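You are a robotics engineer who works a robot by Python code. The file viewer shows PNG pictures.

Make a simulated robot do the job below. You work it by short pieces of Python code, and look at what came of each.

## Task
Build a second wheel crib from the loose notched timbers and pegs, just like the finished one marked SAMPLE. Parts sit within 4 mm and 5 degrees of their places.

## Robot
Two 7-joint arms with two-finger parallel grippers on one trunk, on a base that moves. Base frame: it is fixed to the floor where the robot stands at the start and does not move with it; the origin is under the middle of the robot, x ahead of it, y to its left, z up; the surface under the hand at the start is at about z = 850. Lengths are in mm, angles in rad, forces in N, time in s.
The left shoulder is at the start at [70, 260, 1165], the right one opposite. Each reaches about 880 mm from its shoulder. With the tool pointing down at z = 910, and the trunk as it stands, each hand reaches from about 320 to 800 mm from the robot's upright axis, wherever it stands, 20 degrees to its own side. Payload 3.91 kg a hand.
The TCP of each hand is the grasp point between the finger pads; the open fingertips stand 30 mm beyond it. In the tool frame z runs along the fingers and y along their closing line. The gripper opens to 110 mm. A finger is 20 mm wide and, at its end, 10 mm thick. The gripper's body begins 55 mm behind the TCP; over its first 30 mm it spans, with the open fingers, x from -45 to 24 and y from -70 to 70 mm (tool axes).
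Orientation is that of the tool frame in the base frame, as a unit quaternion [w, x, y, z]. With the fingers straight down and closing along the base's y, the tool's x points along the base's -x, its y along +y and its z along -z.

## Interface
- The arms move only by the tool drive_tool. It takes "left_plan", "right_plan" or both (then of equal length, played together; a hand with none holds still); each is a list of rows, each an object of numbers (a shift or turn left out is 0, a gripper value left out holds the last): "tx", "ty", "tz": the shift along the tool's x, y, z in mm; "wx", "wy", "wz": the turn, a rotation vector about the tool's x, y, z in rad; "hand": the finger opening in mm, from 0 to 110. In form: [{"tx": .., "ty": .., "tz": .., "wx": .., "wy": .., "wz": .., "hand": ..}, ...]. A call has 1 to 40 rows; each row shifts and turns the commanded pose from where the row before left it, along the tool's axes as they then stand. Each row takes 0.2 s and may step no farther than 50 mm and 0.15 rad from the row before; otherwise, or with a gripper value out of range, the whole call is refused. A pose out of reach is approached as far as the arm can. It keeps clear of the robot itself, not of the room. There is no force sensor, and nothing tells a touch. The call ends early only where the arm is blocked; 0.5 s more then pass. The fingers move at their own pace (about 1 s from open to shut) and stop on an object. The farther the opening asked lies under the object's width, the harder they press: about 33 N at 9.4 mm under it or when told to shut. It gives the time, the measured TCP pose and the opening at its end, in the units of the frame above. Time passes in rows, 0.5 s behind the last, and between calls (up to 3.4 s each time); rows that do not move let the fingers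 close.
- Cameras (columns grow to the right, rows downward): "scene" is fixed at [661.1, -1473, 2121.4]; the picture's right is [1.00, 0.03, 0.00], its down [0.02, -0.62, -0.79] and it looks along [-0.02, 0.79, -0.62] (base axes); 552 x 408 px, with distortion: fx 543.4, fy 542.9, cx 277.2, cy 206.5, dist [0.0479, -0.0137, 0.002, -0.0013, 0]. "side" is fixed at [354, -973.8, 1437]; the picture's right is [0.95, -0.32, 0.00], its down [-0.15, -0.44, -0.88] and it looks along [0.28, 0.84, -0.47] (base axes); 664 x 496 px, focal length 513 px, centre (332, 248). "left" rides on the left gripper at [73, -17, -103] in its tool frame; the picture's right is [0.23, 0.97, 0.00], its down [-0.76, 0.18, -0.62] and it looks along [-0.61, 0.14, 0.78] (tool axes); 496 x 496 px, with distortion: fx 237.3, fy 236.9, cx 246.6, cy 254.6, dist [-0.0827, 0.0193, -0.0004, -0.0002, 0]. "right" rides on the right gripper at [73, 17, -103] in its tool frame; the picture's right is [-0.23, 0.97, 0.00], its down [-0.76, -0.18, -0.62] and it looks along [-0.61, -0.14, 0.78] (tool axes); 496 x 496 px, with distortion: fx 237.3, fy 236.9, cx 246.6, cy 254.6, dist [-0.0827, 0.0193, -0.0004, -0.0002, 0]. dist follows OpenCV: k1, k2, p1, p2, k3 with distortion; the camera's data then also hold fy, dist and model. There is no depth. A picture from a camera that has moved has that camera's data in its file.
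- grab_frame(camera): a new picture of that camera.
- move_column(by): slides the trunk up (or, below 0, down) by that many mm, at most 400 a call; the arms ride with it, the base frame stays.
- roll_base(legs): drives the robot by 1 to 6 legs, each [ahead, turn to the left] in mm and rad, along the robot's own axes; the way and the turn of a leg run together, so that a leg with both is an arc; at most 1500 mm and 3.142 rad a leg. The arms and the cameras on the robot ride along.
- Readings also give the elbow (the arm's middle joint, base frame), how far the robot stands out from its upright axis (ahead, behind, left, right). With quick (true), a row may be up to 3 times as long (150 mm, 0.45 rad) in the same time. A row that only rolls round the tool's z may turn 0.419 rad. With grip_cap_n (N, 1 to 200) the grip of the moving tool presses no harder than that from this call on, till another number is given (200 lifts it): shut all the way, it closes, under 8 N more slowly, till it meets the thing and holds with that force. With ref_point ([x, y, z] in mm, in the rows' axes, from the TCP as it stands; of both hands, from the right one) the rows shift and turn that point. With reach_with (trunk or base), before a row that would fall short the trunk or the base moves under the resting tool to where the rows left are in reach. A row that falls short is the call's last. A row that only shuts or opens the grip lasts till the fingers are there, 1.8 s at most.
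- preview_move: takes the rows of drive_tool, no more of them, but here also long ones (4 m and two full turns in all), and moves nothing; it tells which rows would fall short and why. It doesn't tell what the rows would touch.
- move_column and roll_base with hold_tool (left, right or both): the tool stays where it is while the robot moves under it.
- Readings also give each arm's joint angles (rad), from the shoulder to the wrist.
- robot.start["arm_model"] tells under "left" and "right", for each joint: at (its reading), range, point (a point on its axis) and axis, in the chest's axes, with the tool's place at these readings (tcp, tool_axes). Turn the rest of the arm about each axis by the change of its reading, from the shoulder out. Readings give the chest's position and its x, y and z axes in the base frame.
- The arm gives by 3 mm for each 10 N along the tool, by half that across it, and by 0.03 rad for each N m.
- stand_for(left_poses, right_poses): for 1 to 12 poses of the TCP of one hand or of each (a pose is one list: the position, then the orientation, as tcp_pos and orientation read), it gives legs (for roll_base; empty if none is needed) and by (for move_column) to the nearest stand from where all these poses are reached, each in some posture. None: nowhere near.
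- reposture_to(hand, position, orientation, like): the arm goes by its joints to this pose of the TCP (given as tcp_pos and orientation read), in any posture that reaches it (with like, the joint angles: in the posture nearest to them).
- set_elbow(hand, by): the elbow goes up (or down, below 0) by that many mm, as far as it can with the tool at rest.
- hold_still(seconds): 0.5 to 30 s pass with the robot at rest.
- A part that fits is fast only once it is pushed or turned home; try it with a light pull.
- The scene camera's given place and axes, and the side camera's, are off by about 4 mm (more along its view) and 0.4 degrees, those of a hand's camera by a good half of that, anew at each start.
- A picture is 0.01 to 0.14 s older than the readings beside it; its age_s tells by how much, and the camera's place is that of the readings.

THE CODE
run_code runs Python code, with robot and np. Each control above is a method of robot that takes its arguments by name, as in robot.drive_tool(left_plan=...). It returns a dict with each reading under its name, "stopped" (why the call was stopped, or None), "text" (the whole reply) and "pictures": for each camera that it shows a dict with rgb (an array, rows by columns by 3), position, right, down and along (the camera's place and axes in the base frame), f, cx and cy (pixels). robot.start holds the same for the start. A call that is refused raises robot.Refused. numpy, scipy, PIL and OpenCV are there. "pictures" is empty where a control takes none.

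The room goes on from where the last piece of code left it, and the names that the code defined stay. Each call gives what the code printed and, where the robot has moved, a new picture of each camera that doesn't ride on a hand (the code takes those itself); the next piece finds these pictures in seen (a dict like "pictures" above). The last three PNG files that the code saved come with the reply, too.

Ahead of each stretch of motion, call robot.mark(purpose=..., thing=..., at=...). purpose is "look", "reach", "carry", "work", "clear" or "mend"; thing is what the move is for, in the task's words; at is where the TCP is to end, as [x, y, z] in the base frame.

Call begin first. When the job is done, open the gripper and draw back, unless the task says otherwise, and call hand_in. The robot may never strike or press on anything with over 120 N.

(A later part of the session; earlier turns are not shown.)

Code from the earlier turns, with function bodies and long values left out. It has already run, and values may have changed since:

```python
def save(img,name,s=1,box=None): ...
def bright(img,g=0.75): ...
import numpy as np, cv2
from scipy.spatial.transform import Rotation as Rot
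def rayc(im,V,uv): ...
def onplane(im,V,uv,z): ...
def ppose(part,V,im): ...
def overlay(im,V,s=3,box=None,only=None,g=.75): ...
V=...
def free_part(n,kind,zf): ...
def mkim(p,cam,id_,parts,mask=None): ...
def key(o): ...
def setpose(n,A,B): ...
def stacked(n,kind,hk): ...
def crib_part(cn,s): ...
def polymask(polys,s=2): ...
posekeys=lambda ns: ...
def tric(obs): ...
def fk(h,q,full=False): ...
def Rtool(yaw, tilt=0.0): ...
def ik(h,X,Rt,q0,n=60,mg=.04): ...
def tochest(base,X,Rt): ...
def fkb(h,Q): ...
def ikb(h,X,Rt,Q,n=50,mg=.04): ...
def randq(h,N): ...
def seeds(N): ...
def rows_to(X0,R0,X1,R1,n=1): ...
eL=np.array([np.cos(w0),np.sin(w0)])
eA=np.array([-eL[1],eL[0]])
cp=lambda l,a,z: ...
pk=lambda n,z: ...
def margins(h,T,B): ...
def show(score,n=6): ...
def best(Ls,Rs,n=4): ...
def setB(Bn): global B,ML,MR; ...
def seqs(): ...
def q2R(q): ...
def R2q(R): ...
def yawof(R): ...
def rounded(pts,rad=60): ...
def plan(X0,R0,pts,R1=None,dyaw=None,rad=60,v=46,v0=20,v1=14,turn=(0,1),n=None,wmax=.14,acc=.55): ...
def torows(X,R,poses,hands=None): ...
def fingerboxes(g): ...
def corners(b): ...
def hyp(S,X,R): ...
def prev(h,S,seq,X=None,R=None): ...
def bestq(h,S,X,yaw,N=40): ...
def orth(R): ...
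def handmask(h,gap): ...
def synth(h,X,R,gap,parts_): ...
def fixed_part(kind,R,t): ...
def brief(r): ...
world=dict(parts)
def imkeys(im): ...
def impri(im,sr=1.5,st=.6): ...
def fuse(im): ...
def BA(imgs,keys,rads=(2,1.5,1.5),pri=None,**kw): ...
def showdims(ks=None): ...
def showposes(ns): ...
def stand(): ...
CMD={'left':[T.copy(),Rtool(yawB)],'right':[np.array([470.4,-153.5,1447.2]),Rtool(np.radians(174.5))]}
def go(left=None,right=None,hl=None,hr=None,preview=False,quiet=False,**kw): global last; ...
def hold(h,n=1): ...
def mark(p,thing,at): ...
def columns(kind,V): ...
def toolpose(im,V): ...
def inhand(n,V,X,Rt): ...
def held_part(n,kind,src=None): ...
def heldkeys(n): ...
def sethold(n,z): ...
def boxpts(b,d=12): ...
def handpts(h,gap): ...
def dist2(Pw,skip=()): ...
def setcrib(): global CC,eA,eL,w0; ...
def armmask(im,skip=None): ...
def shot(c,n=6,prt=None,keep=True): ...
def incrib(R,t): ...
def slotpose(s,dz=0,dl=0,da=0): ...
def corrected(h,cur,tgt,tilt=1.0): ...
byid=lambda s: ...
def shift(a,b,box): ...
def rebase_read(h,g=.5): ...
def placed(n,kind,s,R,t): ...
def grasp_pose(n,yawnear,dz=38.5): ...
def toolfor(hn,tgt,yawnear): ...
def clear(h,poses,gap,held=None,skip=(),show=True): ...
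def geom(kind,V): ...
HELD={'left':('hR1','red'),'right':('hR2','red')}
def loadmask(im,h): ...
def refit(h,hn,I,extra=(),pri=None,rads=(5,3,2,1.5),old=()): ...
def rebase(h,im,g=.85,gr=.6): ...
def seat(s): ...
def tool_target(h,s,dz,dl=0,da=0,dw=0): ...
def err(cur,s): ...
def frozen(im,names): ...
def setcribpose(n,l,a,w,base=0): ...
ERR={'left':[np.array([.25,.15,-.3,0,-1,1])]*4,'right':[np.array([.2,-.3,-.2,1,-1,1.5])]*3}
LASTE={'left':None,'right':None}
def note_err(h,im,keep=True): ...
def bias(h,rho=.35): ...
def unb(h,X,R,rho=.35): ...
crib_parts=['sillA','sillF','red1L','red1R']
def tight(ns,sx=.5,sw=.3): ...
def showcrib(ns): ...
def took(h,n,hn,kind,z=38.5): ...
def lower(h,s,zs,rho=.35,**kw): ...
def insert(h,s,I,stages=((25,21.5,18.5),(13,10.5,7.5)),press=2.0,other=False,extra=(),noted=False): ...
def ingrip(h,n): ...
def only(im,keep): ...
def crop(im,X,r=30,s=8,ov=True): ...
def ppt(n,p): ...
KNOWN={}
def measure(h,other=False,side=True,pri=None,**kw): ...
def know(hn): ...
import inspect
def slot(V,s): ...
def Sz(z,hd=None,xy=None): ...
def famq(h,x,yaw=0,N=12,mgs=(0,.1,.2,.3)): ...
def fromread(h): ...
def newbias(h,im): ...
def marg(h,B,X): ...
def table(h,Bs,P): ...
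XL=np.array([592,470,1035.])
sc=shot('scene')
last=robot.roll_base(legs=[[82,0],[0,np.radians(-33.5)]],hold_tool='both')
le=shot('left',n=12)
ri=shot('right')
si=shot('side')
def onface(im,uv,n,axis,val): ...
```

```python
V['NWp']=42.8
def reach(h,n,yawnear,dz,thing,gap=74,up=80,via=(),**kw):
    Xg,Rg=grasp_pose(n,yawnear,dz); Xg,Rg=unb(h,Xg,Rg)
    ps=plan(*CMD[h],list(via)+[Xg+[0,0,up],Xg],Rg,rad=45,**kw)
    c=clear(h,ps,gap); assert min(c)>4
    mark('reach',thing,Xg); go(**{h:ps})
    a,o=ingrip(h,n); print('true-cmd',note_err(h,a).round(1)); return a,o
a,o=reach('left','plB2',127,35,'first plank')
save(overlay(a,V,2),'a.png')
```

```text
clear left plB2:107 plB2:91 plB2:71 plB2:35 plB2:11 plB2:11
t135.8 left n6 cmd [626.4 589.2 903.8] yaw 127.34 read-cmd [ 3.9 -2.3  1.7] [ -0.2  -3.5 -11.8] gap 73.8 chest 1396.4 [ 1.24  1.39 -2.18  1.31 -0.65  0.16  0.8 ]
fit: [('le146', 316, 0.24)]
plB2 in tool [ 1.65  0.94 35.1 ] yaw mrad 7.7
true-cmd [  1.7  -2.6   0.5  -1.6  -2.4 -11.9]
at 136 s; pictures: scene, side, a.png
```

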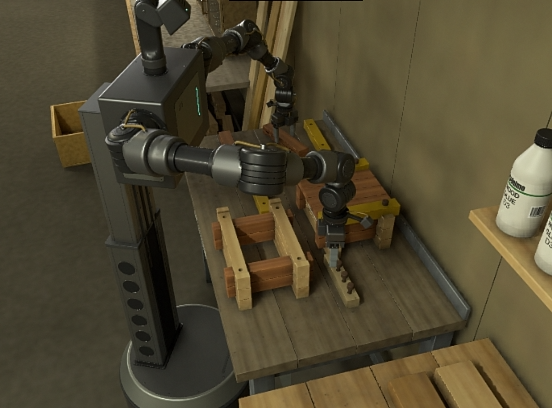

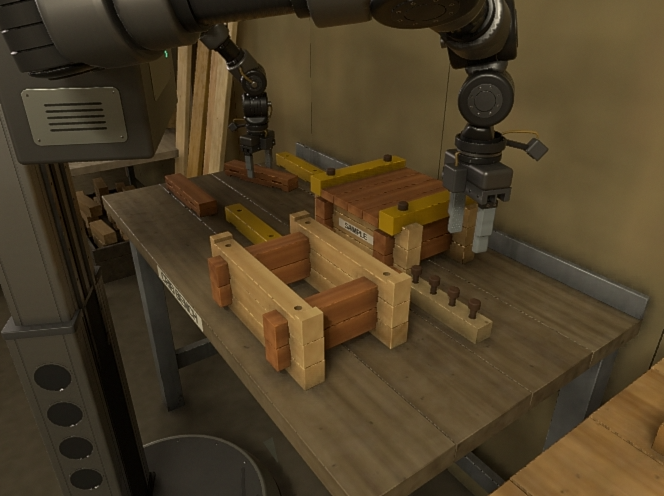

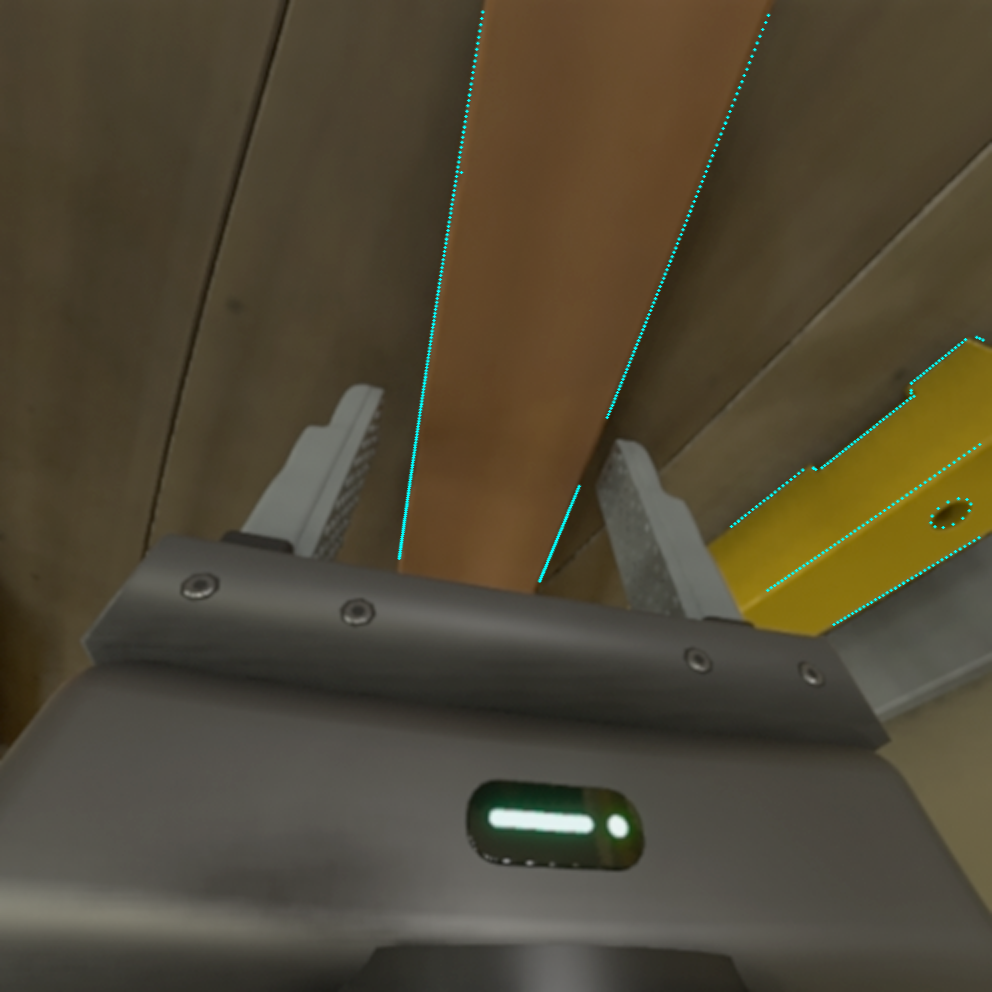

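```python
def rebase(h,m=None):
    m=np.mean(ERR[h][-10:],0) if m is None else np.array(m,float)
    CMD[h]=[CMD[h][0]+m[:3],Rot.from_rotvec(m[3:]*1e-3).as_matrix()@CMD[h][1]]
    ERR[h][:]=[e-m for e in ERR[h]]
    if LASTE[h] is not None: LASTE[h]=LASTE[h]-m
ERR['left'].pop(0); rebase('left',[2.3,-2.1,.5,-1.2,-1.5,-9.2])
ERR['right'].pop(0); rebase('right',[1,-.5,-1,-2.5,2,-7])
last=robot.drive_tool(left_plan=[dict(hand=0)]); print('gap',last['left_finger_gap'])
took('left','plB2','hP1','plank',o[2]); V['hP1_x']=o[0]; KNOWN['hP1']={'hP1_x':(o[0],.8)}
s=('plank',-3); print(seat(s))
DL=2.2
Xh,Rh=tool_target('left',s,13,dl=DL); print(Xh,np.degrees(yawof(Rh)))
```

```text
gap 51.6
(array([[ 0.96, -0.29,  0.  ],
       [ 0.29,  0.96,  0.  ],
       [ 0.  ,  0.  ,  1.  ]]), array([ 541.17, -101.62,  973.89]), np.float64(180.774648301742))
[ 543.38 -103.25 1021.99] -163.39615046435517
at 138 s; pictures: scene, side
```

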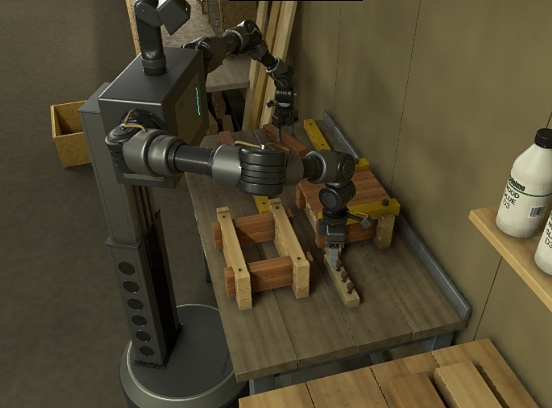

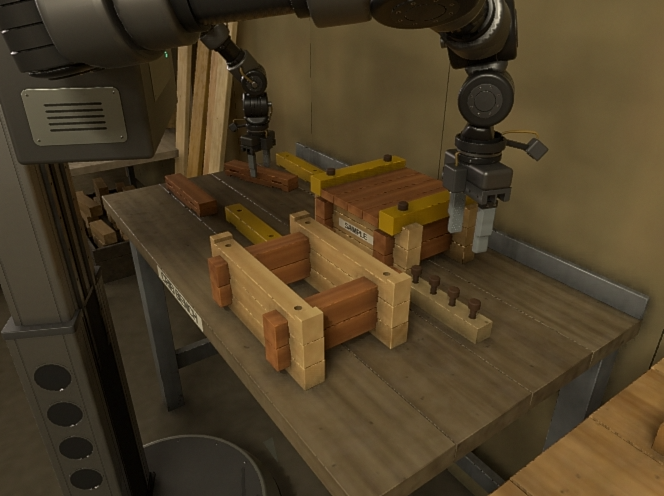

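```python
def hoverpose(h,s,dz,dl=0,da=0,yawnear=17):
    R,t,_=seat(s); return unb(h,*toolfor(HELD[h][0],(R,t+np.r_[dl*eL+da*eA,dz]),yawnear),0)
Xh,Rh=hoverpose('left',s,13,DL); X0,R0=CMD['left']
ps=plan(X0,R0,[X0+[0,0,75],[668,330,1088],[662,110,1088],Xh+[14,22,38],Xh],Rh,rad=70,turn=(.12,.9))
c=clear('left',ps,52,HELD['left']); print(len(ps),go(left=ps,preview=True))
```

```text
clear left plB1:26 plB1:64 capB:93 plB1:112 plB1:129 Stop-1:110 Stop-1:80 Scap-1:59 Scap-1:42 Scap-1:42 Scap-1:43 Spegs:38 Spegs:28 Spegs:24 Spegs:20 Spegs:17 Splank-3:44 Splank-1:38 topF:38 topF:22 topF:9
21 every row is in reach
at 138 s; pictures: scene, side
```

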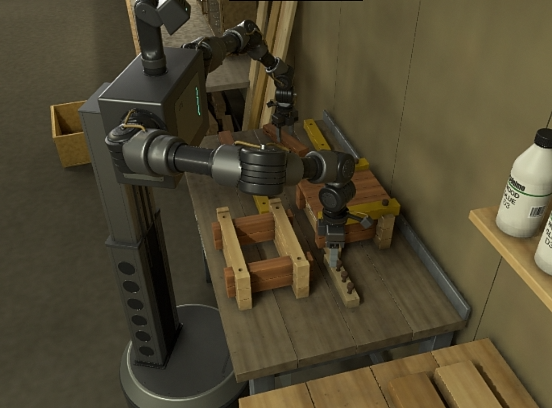

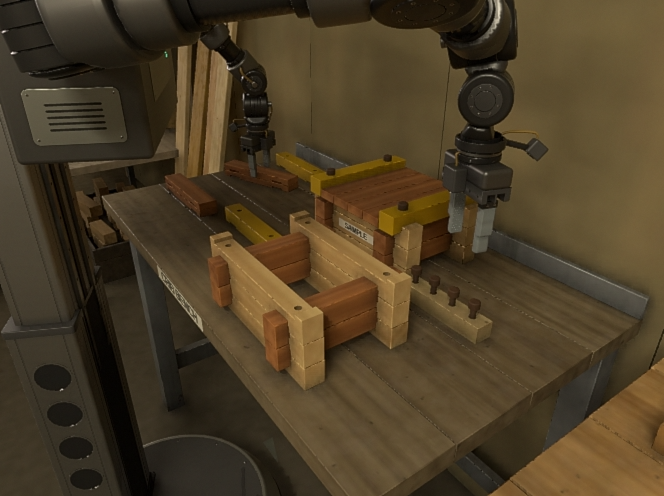

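```python
ps=plan(X0,R0,[X0+[0,0,75],[670,330,1095],[664,110,1100],[596,-15,1094],Xh+[4,6,30],Xh],Rh,rad=60,turn=(.12,.9))
c=clear('left',ps,52,HELD['left'])
mark('carry','first plank',Xh); go(left=ps)
cur,I=measure('left'); e=err(cur,s)
save(overlay(I[1],V,5,(190,150,430,350)),'a.png'); save(overlay(I[0],V,2),'b.png')
```

```text
clear left plB1:26 plB1:66 capB:93 plB1:114 plB1:132 Stop-1:113 Stop-1:83 Scap-1:62 Spegs:46 Scap-1:50 Scap-1:51 Spegs:44 Spegs:37 Spegs:37 Spegs:36 Spegs:37 Splank-3:62 Splank-1:51 topF:45 topF:25 topF:9
t142.3 left n21 cmd [ 540.7 -104.3 1022. ] yaw 16.61 read-cmd [ 5.9 -0.  -1.2] [-2.7  1.4  5.3] gap 51.6 chest 1392.5 [ 1.57 -0.15 -2.01  2.06 -1.18 -0.2   1.05]
fit: [('le147', 801, 0.22), ('si148', 1486, 0.26)]
held in crib frame [-75.63   4.41 135.44] yaw 5.2 mrad tilt [-0.7  4.1] | in hand [ 1.62 -0.   34.4   0.24 -0.83 -0.31] | true-cmd [ 4.6 -0.3 -2. ] [-2.2  2.5  6. ] | corr [-0.8  0.6 -1.8 -0.5 -0.9  0.8]
>>> from seat: along 4.08 across 4.59 height 11.70 yaw 6.4 mrad; support spacing 180.77
at 142 s; pictures: scene, side, a.png, b.png
```

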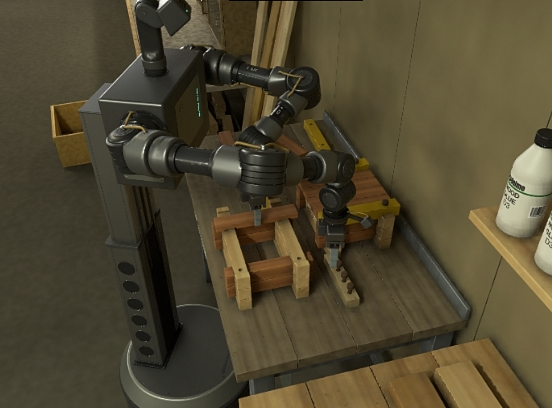

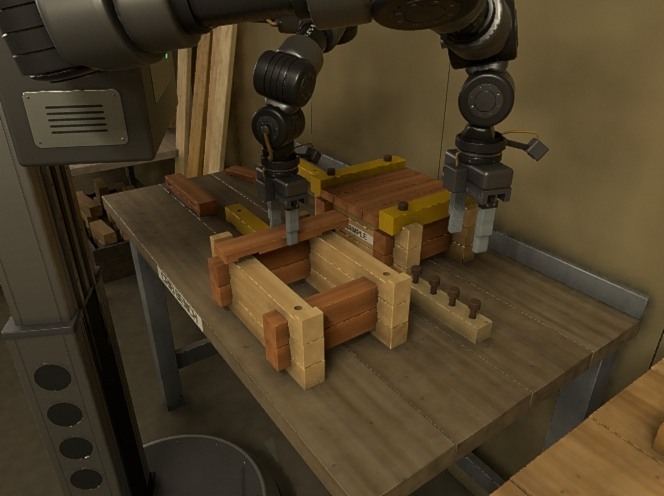

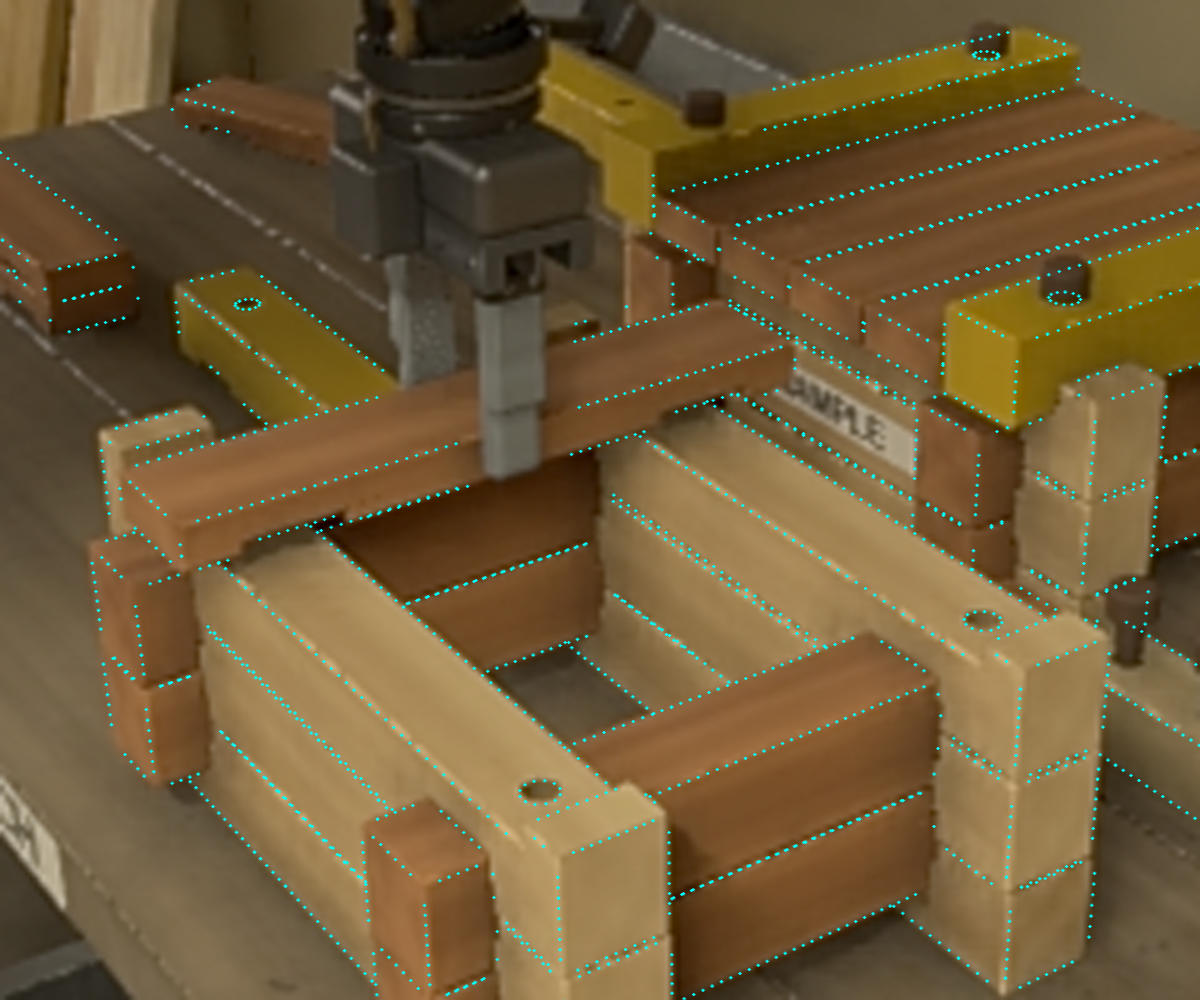

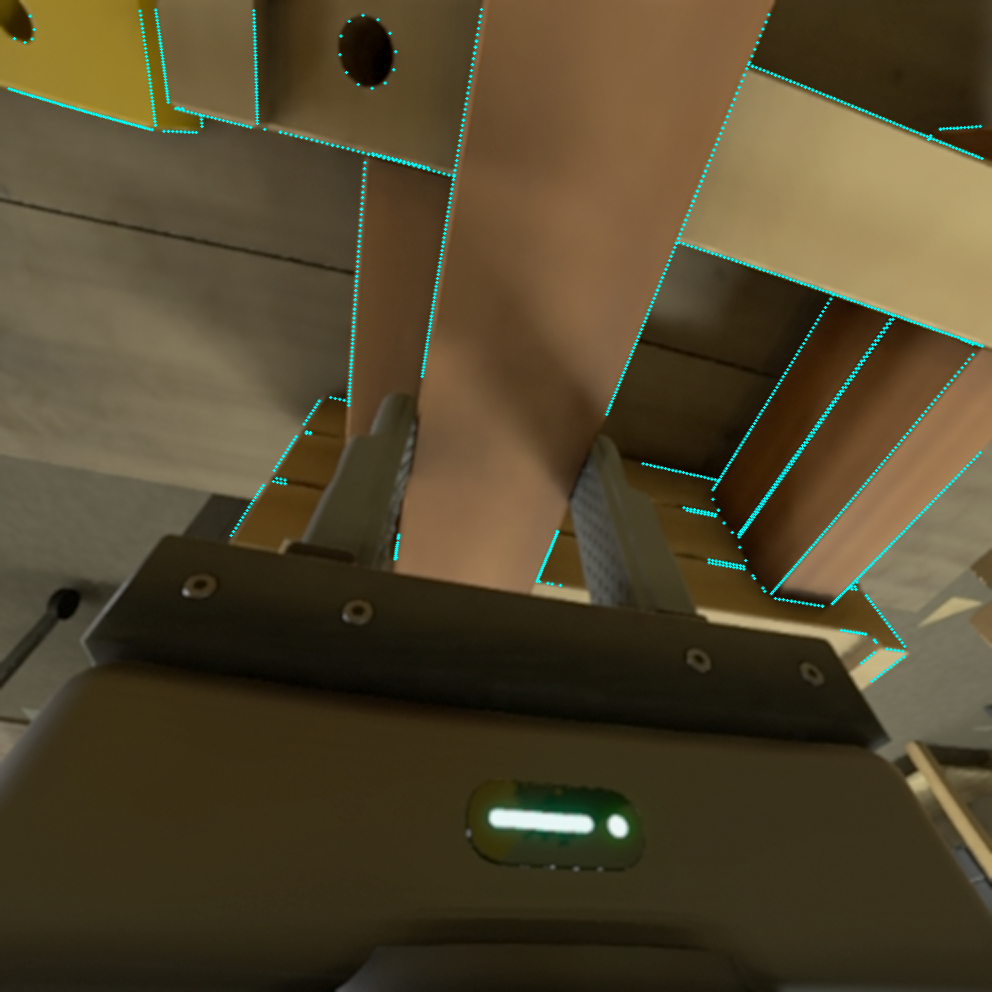

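```python
know('hP1')
e0=note_err('left',I[0]); rebase('left',e0*[1,1,.8,.6,.6,1]); ERR['left'][:]=ERR['left'][-1:]
mark('carry','first plank',tool_target('left',s,0,dl=DL)[0])
lower('left',s,(8.5,7,4.5,1.7),dl=DL)
cur,I=measure('left',rads=(3,2,1.5)); e=err(cur,s)
save(overlay(I[1],V,7,(205,195,365,285)),'a.png')
```

```text
t143.6 left n4 cmd [ 540.2 -104.2 1010.4] yaw 16.59 read-cmd [-1.3  0.1  0.2] [-2.3 -3.2 -2.6] gap 51.6 chest 1392.4 [ 1.54 -0.16 -2.03  2.06 -1.18 -0.23  1.04]
fit: [('le149', 928, 0.18), ('si150', 1470, 0.26)]
held in crib frame [-78.06  -1.27 125.98] yaw -4.5 mrad tilt [-1.1 -1.8] | in hand [ 1.69 -0.01 34.31  0.29 -2.3  -0.22] | true-cmd [-1.4  0.2  0. ] [-1.  -3.3 -3.3] | corr [ 1.1  0.3 -0.1 -0.3  0.1  0. ]
>>> from seat: along 1.65 across -1.08 height 2.23 yaw -3.4 mrad; support spacing 180.77
at 144 s; pictures: scene, side, a.png
```

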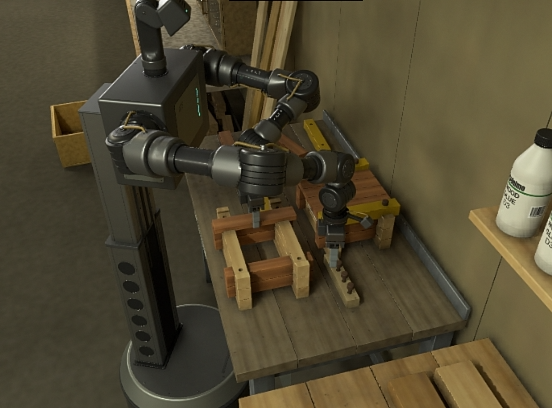

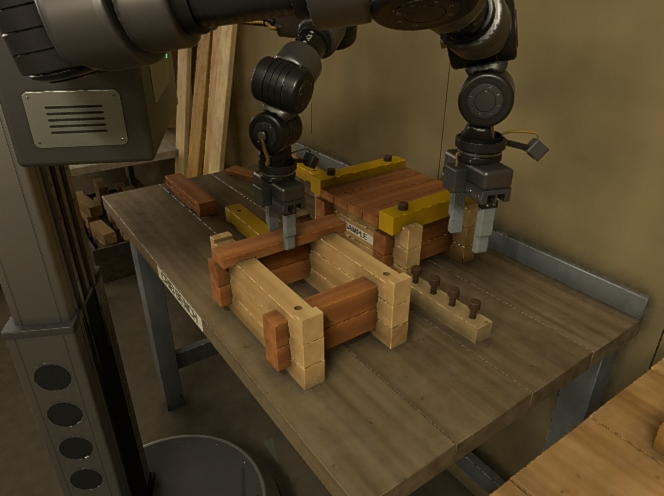

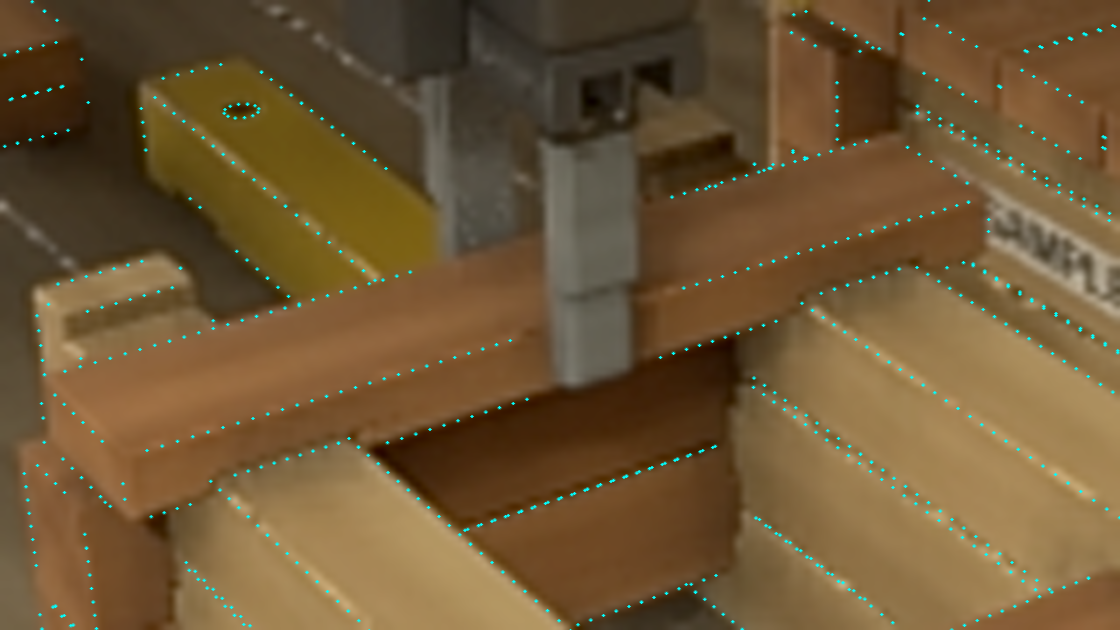

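```python
note_err('left',I[0]); lower('left',s,(.5,-1.8),dl=DL)
cur,I=measure('left',rads=(3,2,1.5)); e=err(cur,s)
save(bright(I[1]['rgb']),'a.png',7,(205,195,365,285))
```

```text
t144.4 left n2 cmd [ 541.1 -104.4 1006.5] yaw 16.72 read-cmd [-0.1  1.1  0.9] [-2.7 -4.2 -6.9] gap 51.6 chest 1392.5 [ 1.54 -0.16 -2.03  2.05 -1.18 -0.23  1.03]
fit: [('le151', 797, 0.21), ('si152', 1479, 0.26)]
held in crib frame [-77.29   0.71 123.18] yaw -4.5 mrad tilt [-1.4  2.7] | in hand [ 1.6  -0.01 34.42  0.31 -2.25 -0.3 ] | true-cmd [0.1 0.3 1.2] [-2.8 -2.  -5.7] | corr [-1.2  0.9 -1.2  0.2 -0.3  0. ]
>>> from seat: along 2.42 across 0.90 height -0.57 yaw -3.4 mrad; support spacing 180.77
at 144 s; pictures: scene, side, a.png
```

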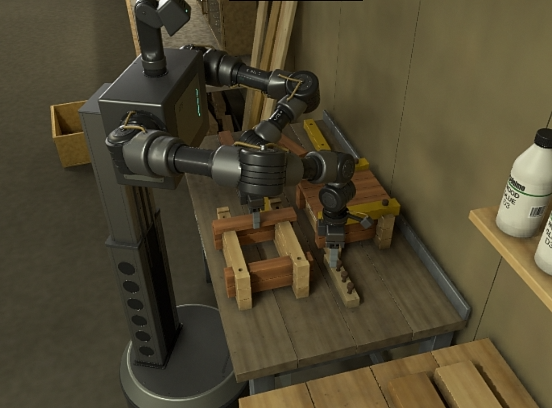

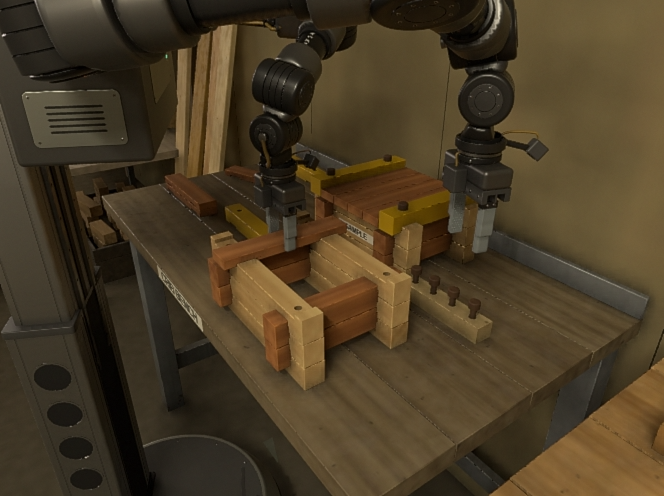

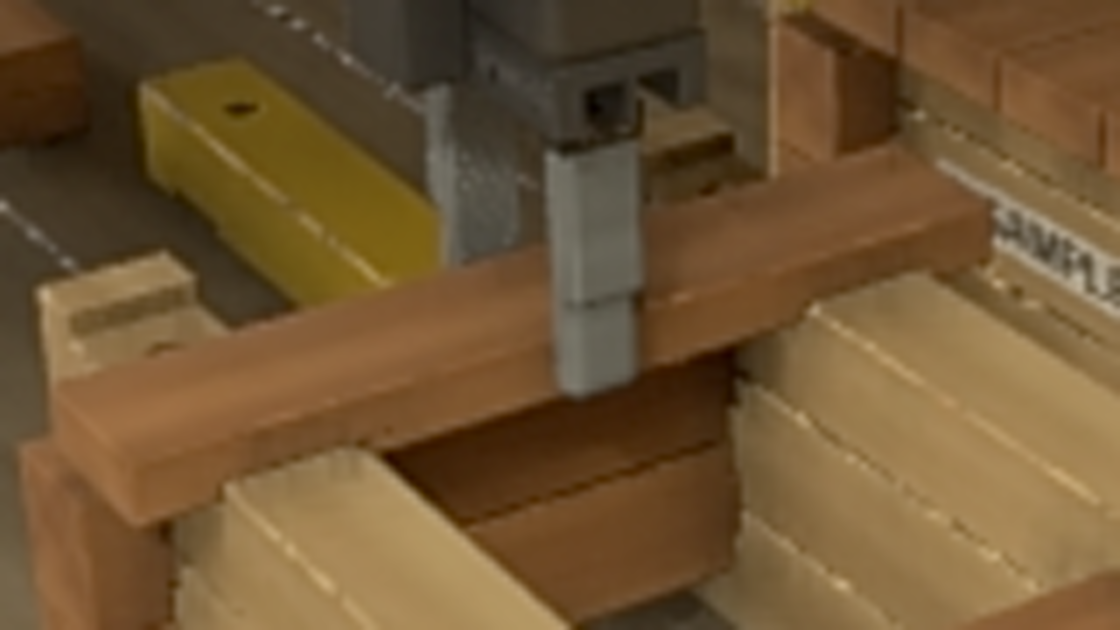

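```python
placed('pl1','plank',s,*cur); HELD['left']=None; crib_parts.append('pl1')
def la(p): d=np.array(p)[:2]-[V['crib_x'],V['crib_y']]; return np.array([d@eL,d@eA]).round(1)
si=byid('si145'); sc=byid('sc142'); le=byid('le143')
save(bright(si['rgb']),'a.png',5,(440,200,664,380)); save(bright(le['rgb']),'b.png',5,(340,100,496,340)); save(bright(sc['rgb']),'c.png',4,(280,60,520,370))
```

```text
at 144 s; pictures: a.png, b.png, c.png
```

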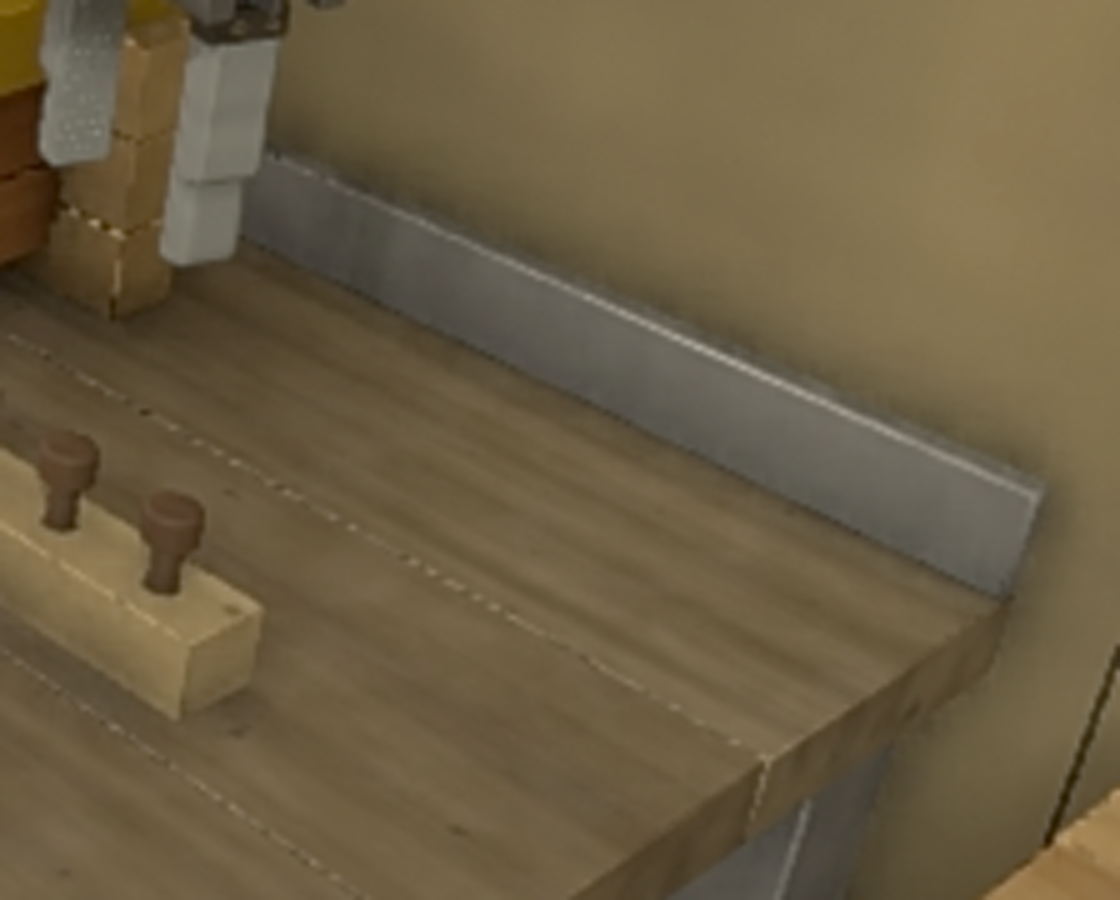

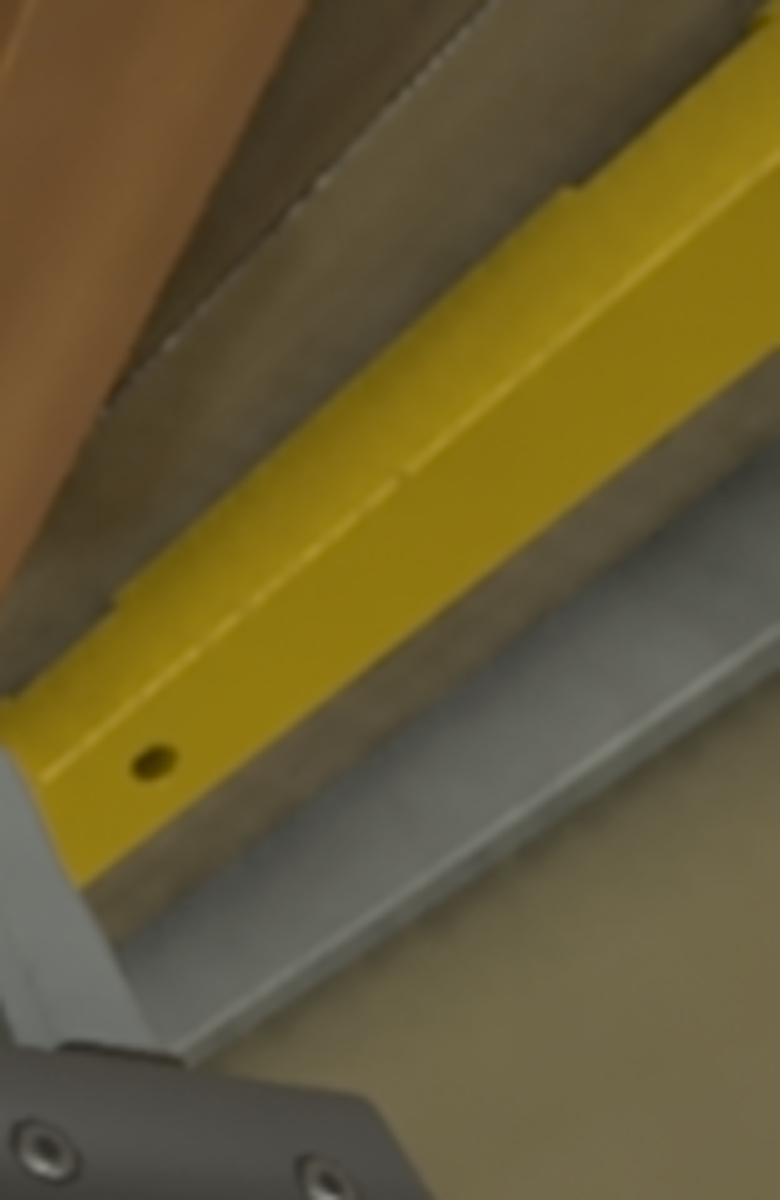

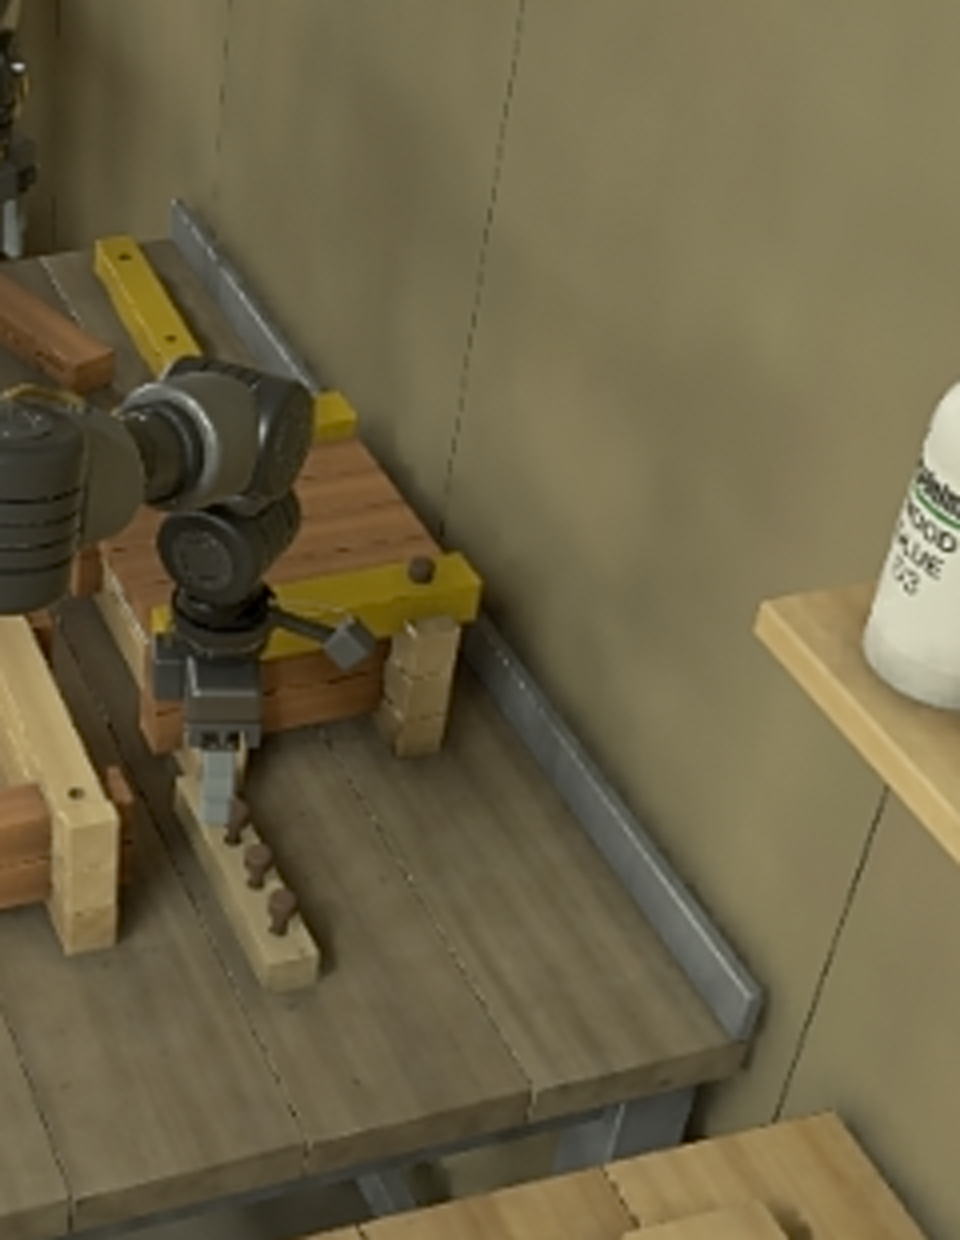

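```python
print('rail base',la(onplane(si,V,(440+1005/5,200+597/5),850)),la(onplane(le,V,(340+500/5,100+655/5),850)),la(onplane(sc,V,(280+740/4,60+1040/4),850)))
print('rail top',tric([(si,(440+1037/5,200+497/5)),(sc,(280+755/4,60+997/4))]))
print('capB',la(world['capB']['pose'](V,None)[1]))
Hp=handpts('left',66); print(Hp.min(0),Hp.max(0))
Xg,Rg=grasp_pose('capB',105,53.3); Xg,Rg=unb('left',Xg,Rg,0); X0,R0=CMD['left']
ps=plan(X0,R0,[X0+[0,0,50],[600,-10,1082],[664,110,1085],[680,330,1075],Xg+[-5,-12,75],Xg],Rg,rad=50,turn=(.1,.85))
c=clear('left',ps,66); print(max(la(Hp@R.T+X)[1] if False else ((Hp@R.T+X)[:,:2]-[V['crib_x'],V['crib_y']]).dot(eA).max() for X,R in ps))
print(len(ps),go(left=ps,preview=True))
```

```text
rail base [380.5 525.5] [-681.5  516.4] [381.6 527.9]
rail top (array([1183.22, -386.3 ,  891.28]), [[0.0, 0.1], [-0.0, -0.1]])
capB [-694.9  421.2]
[ -50.  -70. -160.] [100.  70.  30.]
clear left pl1:10 pl1:39 pl1:50 pl1:58 topF:67 Scap-1:65 Scap-1:44 Spegs:26 Spegs:31 Scap-1:65 Stop-1:99 Stop-1:136 Scap-1:172 capB:138 capB:113 capB:97 capB:82 capB:64 capB:31 capB:10 capB:10
492.534441898207
21 every row is in reach
at 144 s; pictures: scene, side
```

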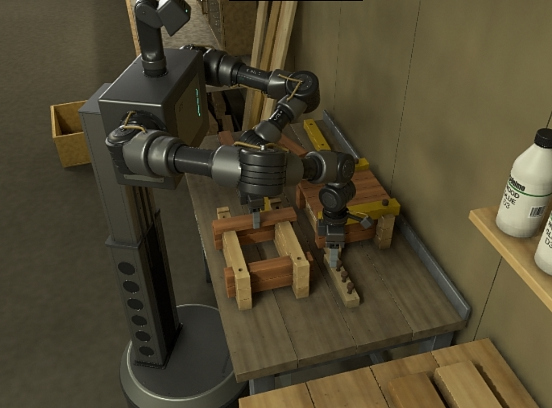

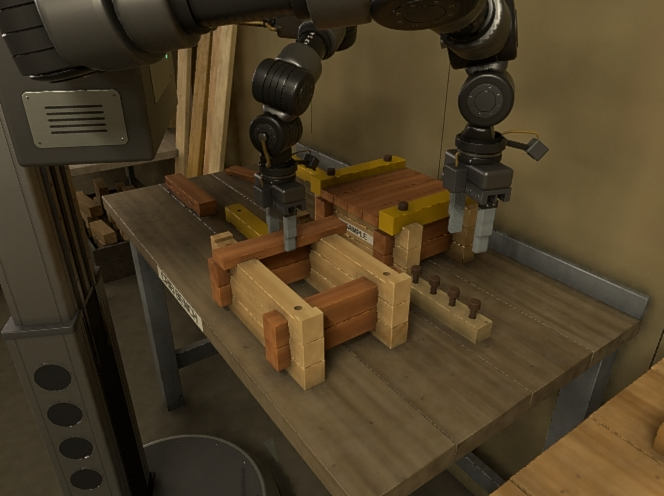

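```python
mark('clear','first plank',X0+[0,0,50])
last=robot.drive_tool(left_plan=[dict(hand=66)])
mark('reach','left cap',Xg); go(left=ps)
a,o=ingrip('left','capB'); print('true-cmd',note_err('left',a).round(1))
save(overlay(a,V,2),'a.png')
```

```text
t149.7 left n21 cmd [769.1 608.4 903.6] yaw 105.13 read-cmd [-0.2  0.2  2.3] [-1.  -1.2 -0.2] gap 65.6 chest 1400.7 [ 1.11  0.9  -2.25  0.4  -0.69  0.72  0.38]
fit: [('le153', 451, 0.21)]
capB in tool [ 0.59  0.93 57.53] yaw mrad -2.6
true-cmd [-0.5  0.2  4.1 -1.  -1.   0.4]
at 150 s; pictures: scene, side, a.png
```

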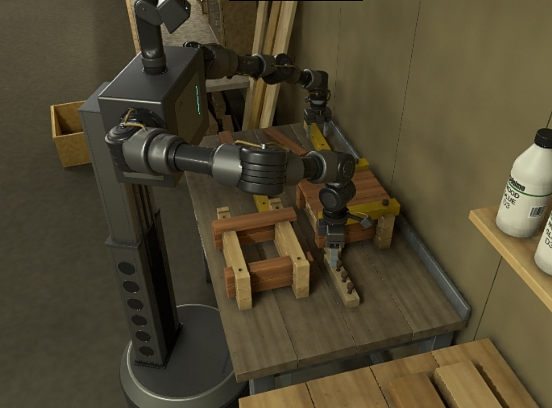

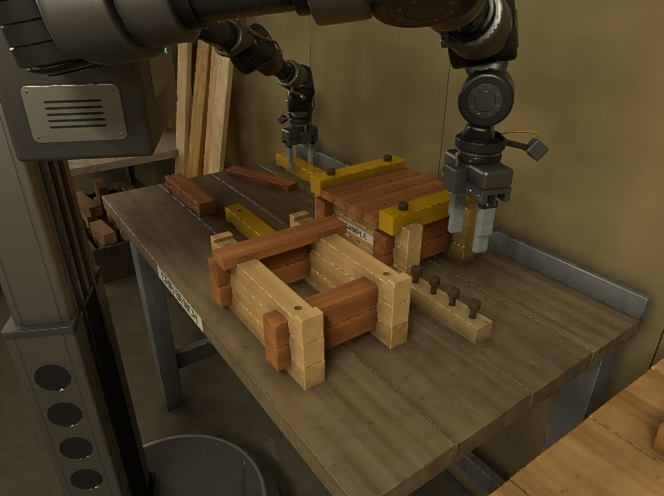

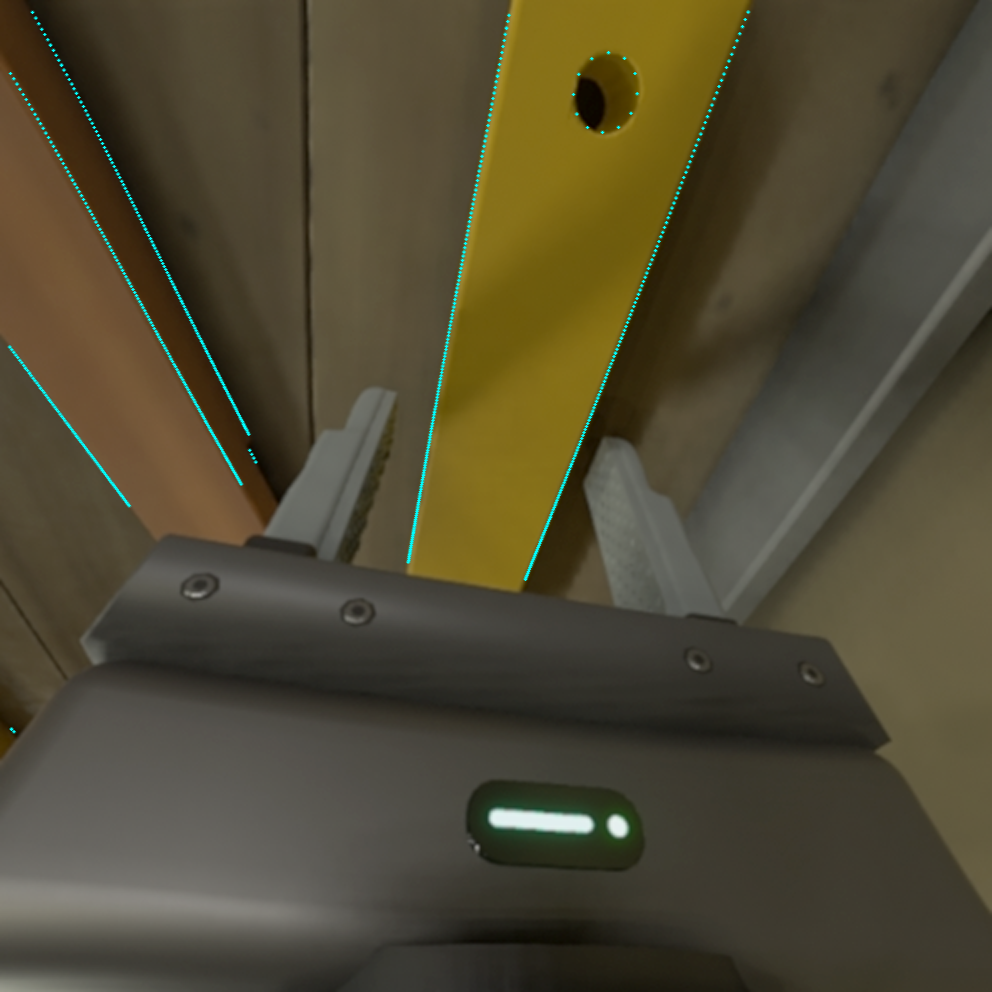

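```python
ERR['left'].pop(); LASTE['left']=None
mark('reach','left cap',CMD['left'][0]-[0,0,3.2])
last=robot.drive_tool(left_plan=[dict(tz=3.2),dict(hand=0)]); CMD['left'][0]=CMD['left'][0]+CMD['left'][1]@[0,0,3.2]
print('gap',last['left_finger_gap'],np.array(last['left_tcp_pos'])-CMD['left'][0])
took('left','capB','hC1','cap',54.); KNOWN.pop('hC1',None)
cur,I=measure('left',side=False,pri={'hC1_z':(54,1.5)})
save(overlay(I[0],V,2),'a.png')
s=('cap',-1); print(seat(s))
```

```text
gap 43.5 [ 1.9  -1.05  2.58]
fit: [('le154', 394, 0.19)]
held in crib frame [-694.68  422.86   -0.64] yaw -26.7 mrad tilt [-0.7  0.2] | in hand [ 1.48  0.22 55.16  0.89 -1.61  0.37] | true-cmd [ 1.1 -1.1  4.2] [ 0.1 -1.6  0.5] | corr [-0.  -0.1 -0.2  0.3  0.7 -0.9]
(array([[ 0.96, -0.29,  0.  ],
       [ 0.29,  0.96,  0.  ],
       [ 0.  ,  0.  ,  1.  ]]), array([527.49, -55.43, 973.86]), np.float64(180.76920505100094))
at 151 s; pictures: scene, side, a.png
```

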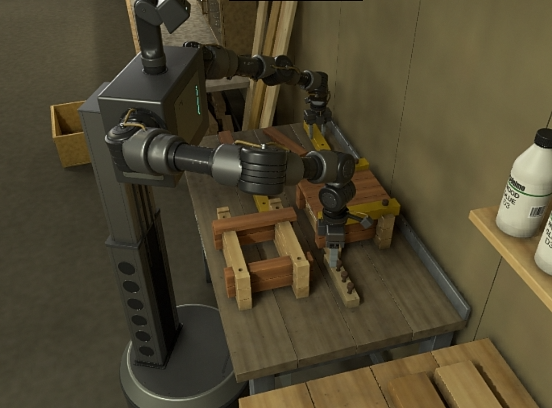

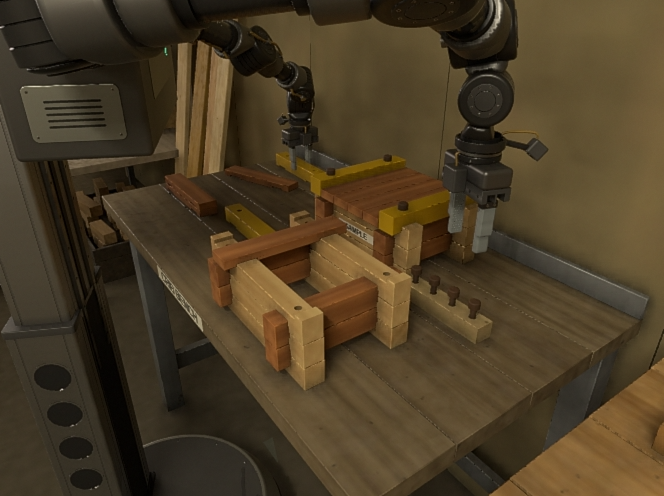

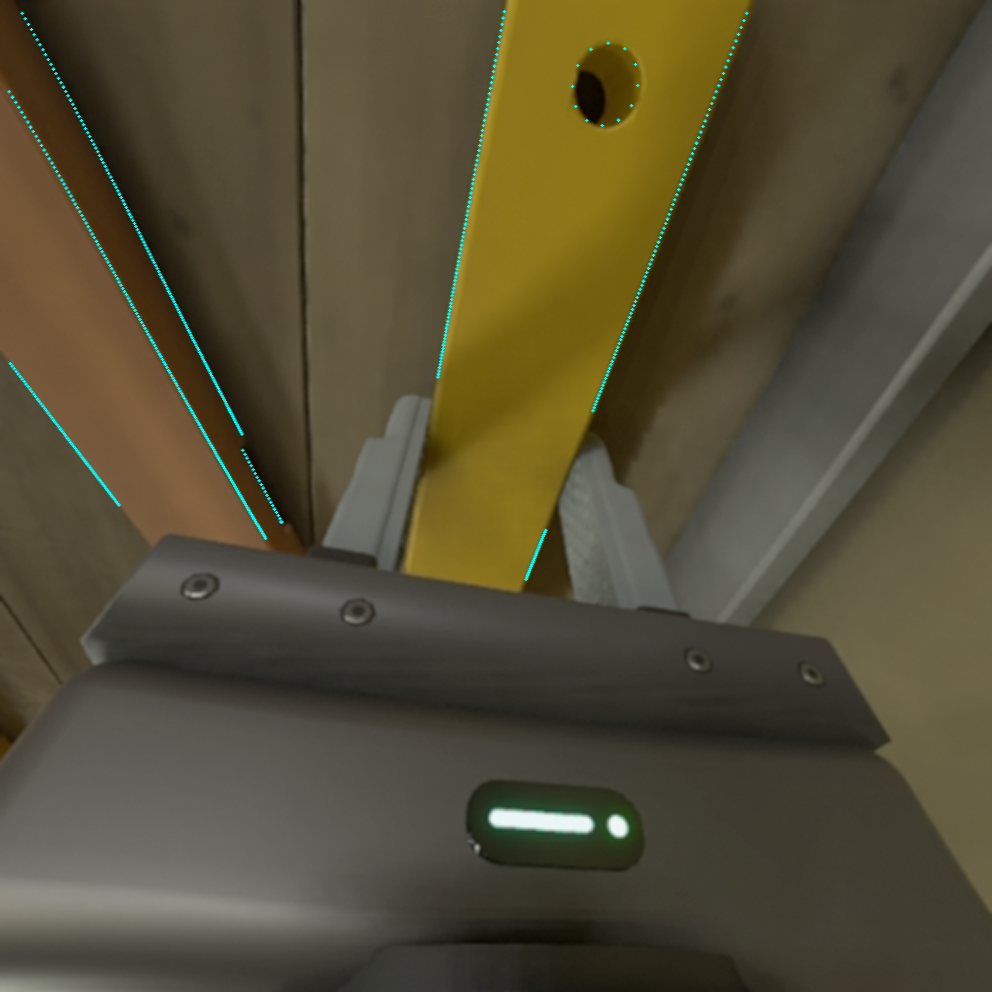

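```python
KNOWN['hC1']={'hC1_z':(54.6,.7)}; V['hC1_z']=54.6
DL=1.2
Xh,Rh=hoverpose('left',s,27,DL); X0,R0=CMD['left']
ps=plan(X0,R0,[X0+[-6,-8,75],[682,330,1112],[668,110,1118],[592,8,1112],Xh+[3,3,22],Xh],Rh,rad=55,turn=(.2,.9))
c=clear('left',ps,44,HELD['left'])
Pp=np.vstack([boxpts(b) for b in geom('cap',V)[2]])
print(max(((Pp@inhand('hC1',V,X,R)[0].T+inhand('hC1',V,X,R)[1])[:,:2]-[V['crib_x'],V['crib_y']]).dot(eA).max() for X,R in ps))
t_=go(left=ps,preview=True); print(t_)
if 'every row' in t_ and min(c[:-2])>15:
    mark('carry','left cap',Xh); go(left=ps)
    cur,I=measure('left'); e=err(cur,s)
    save(overlay(I[1],V,6,(190,170,390,320)),'a.png'); save(overlay(I[0],V,2),'b.png')
```

```text
clear left plB1:44 plB1:56 plB1:74 plB1:92 plB1:112 Stop-1:120 Stop-1:86 Stop-1:71 Scap-1:55 Scap-1:52 Scap-1:52 Spegs:45 Spegs:35 Spegs:35 Spegs:33 Spegs:42 Splank-1:56 pl1:44 pl1:24 pl1:8
444.9085761674482
every row is in reach
t155.6 left n20 cmd [ 527.1  -56.9 1055.6] yaw 16.72 read-cmd [ 1.3 -1.8  3.5] [ 1.3 -2.9  1.3] gap 43.5 chest 1397.4 [ 1.64 -0.09 -1.98  2.3  -1.2  -0.22  1.21]
fit: [('le155', 887, 0.18), ('si156', 1612, 0.26)]
held in crib frame [-124.37    1.14  155.99] yaw 1.2 mrad tilt [ 3.2 -1.9] | in hand [ 0.98  0.16 53.28  0.93 -0.25  0.69] | true-cmd [ 1.5 -1.8  3.8] [ 1.8 -2.6  1. ] | corr [-0.4  0.  -1.1  0.1 -0.6 -0.4]
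>>> from seat: along 3.50 across 1.18 height 32.27 yaw 2.3 mrad; support spacing 180.77
at 156 s; pictures: scene, side, a.png, b.png
```

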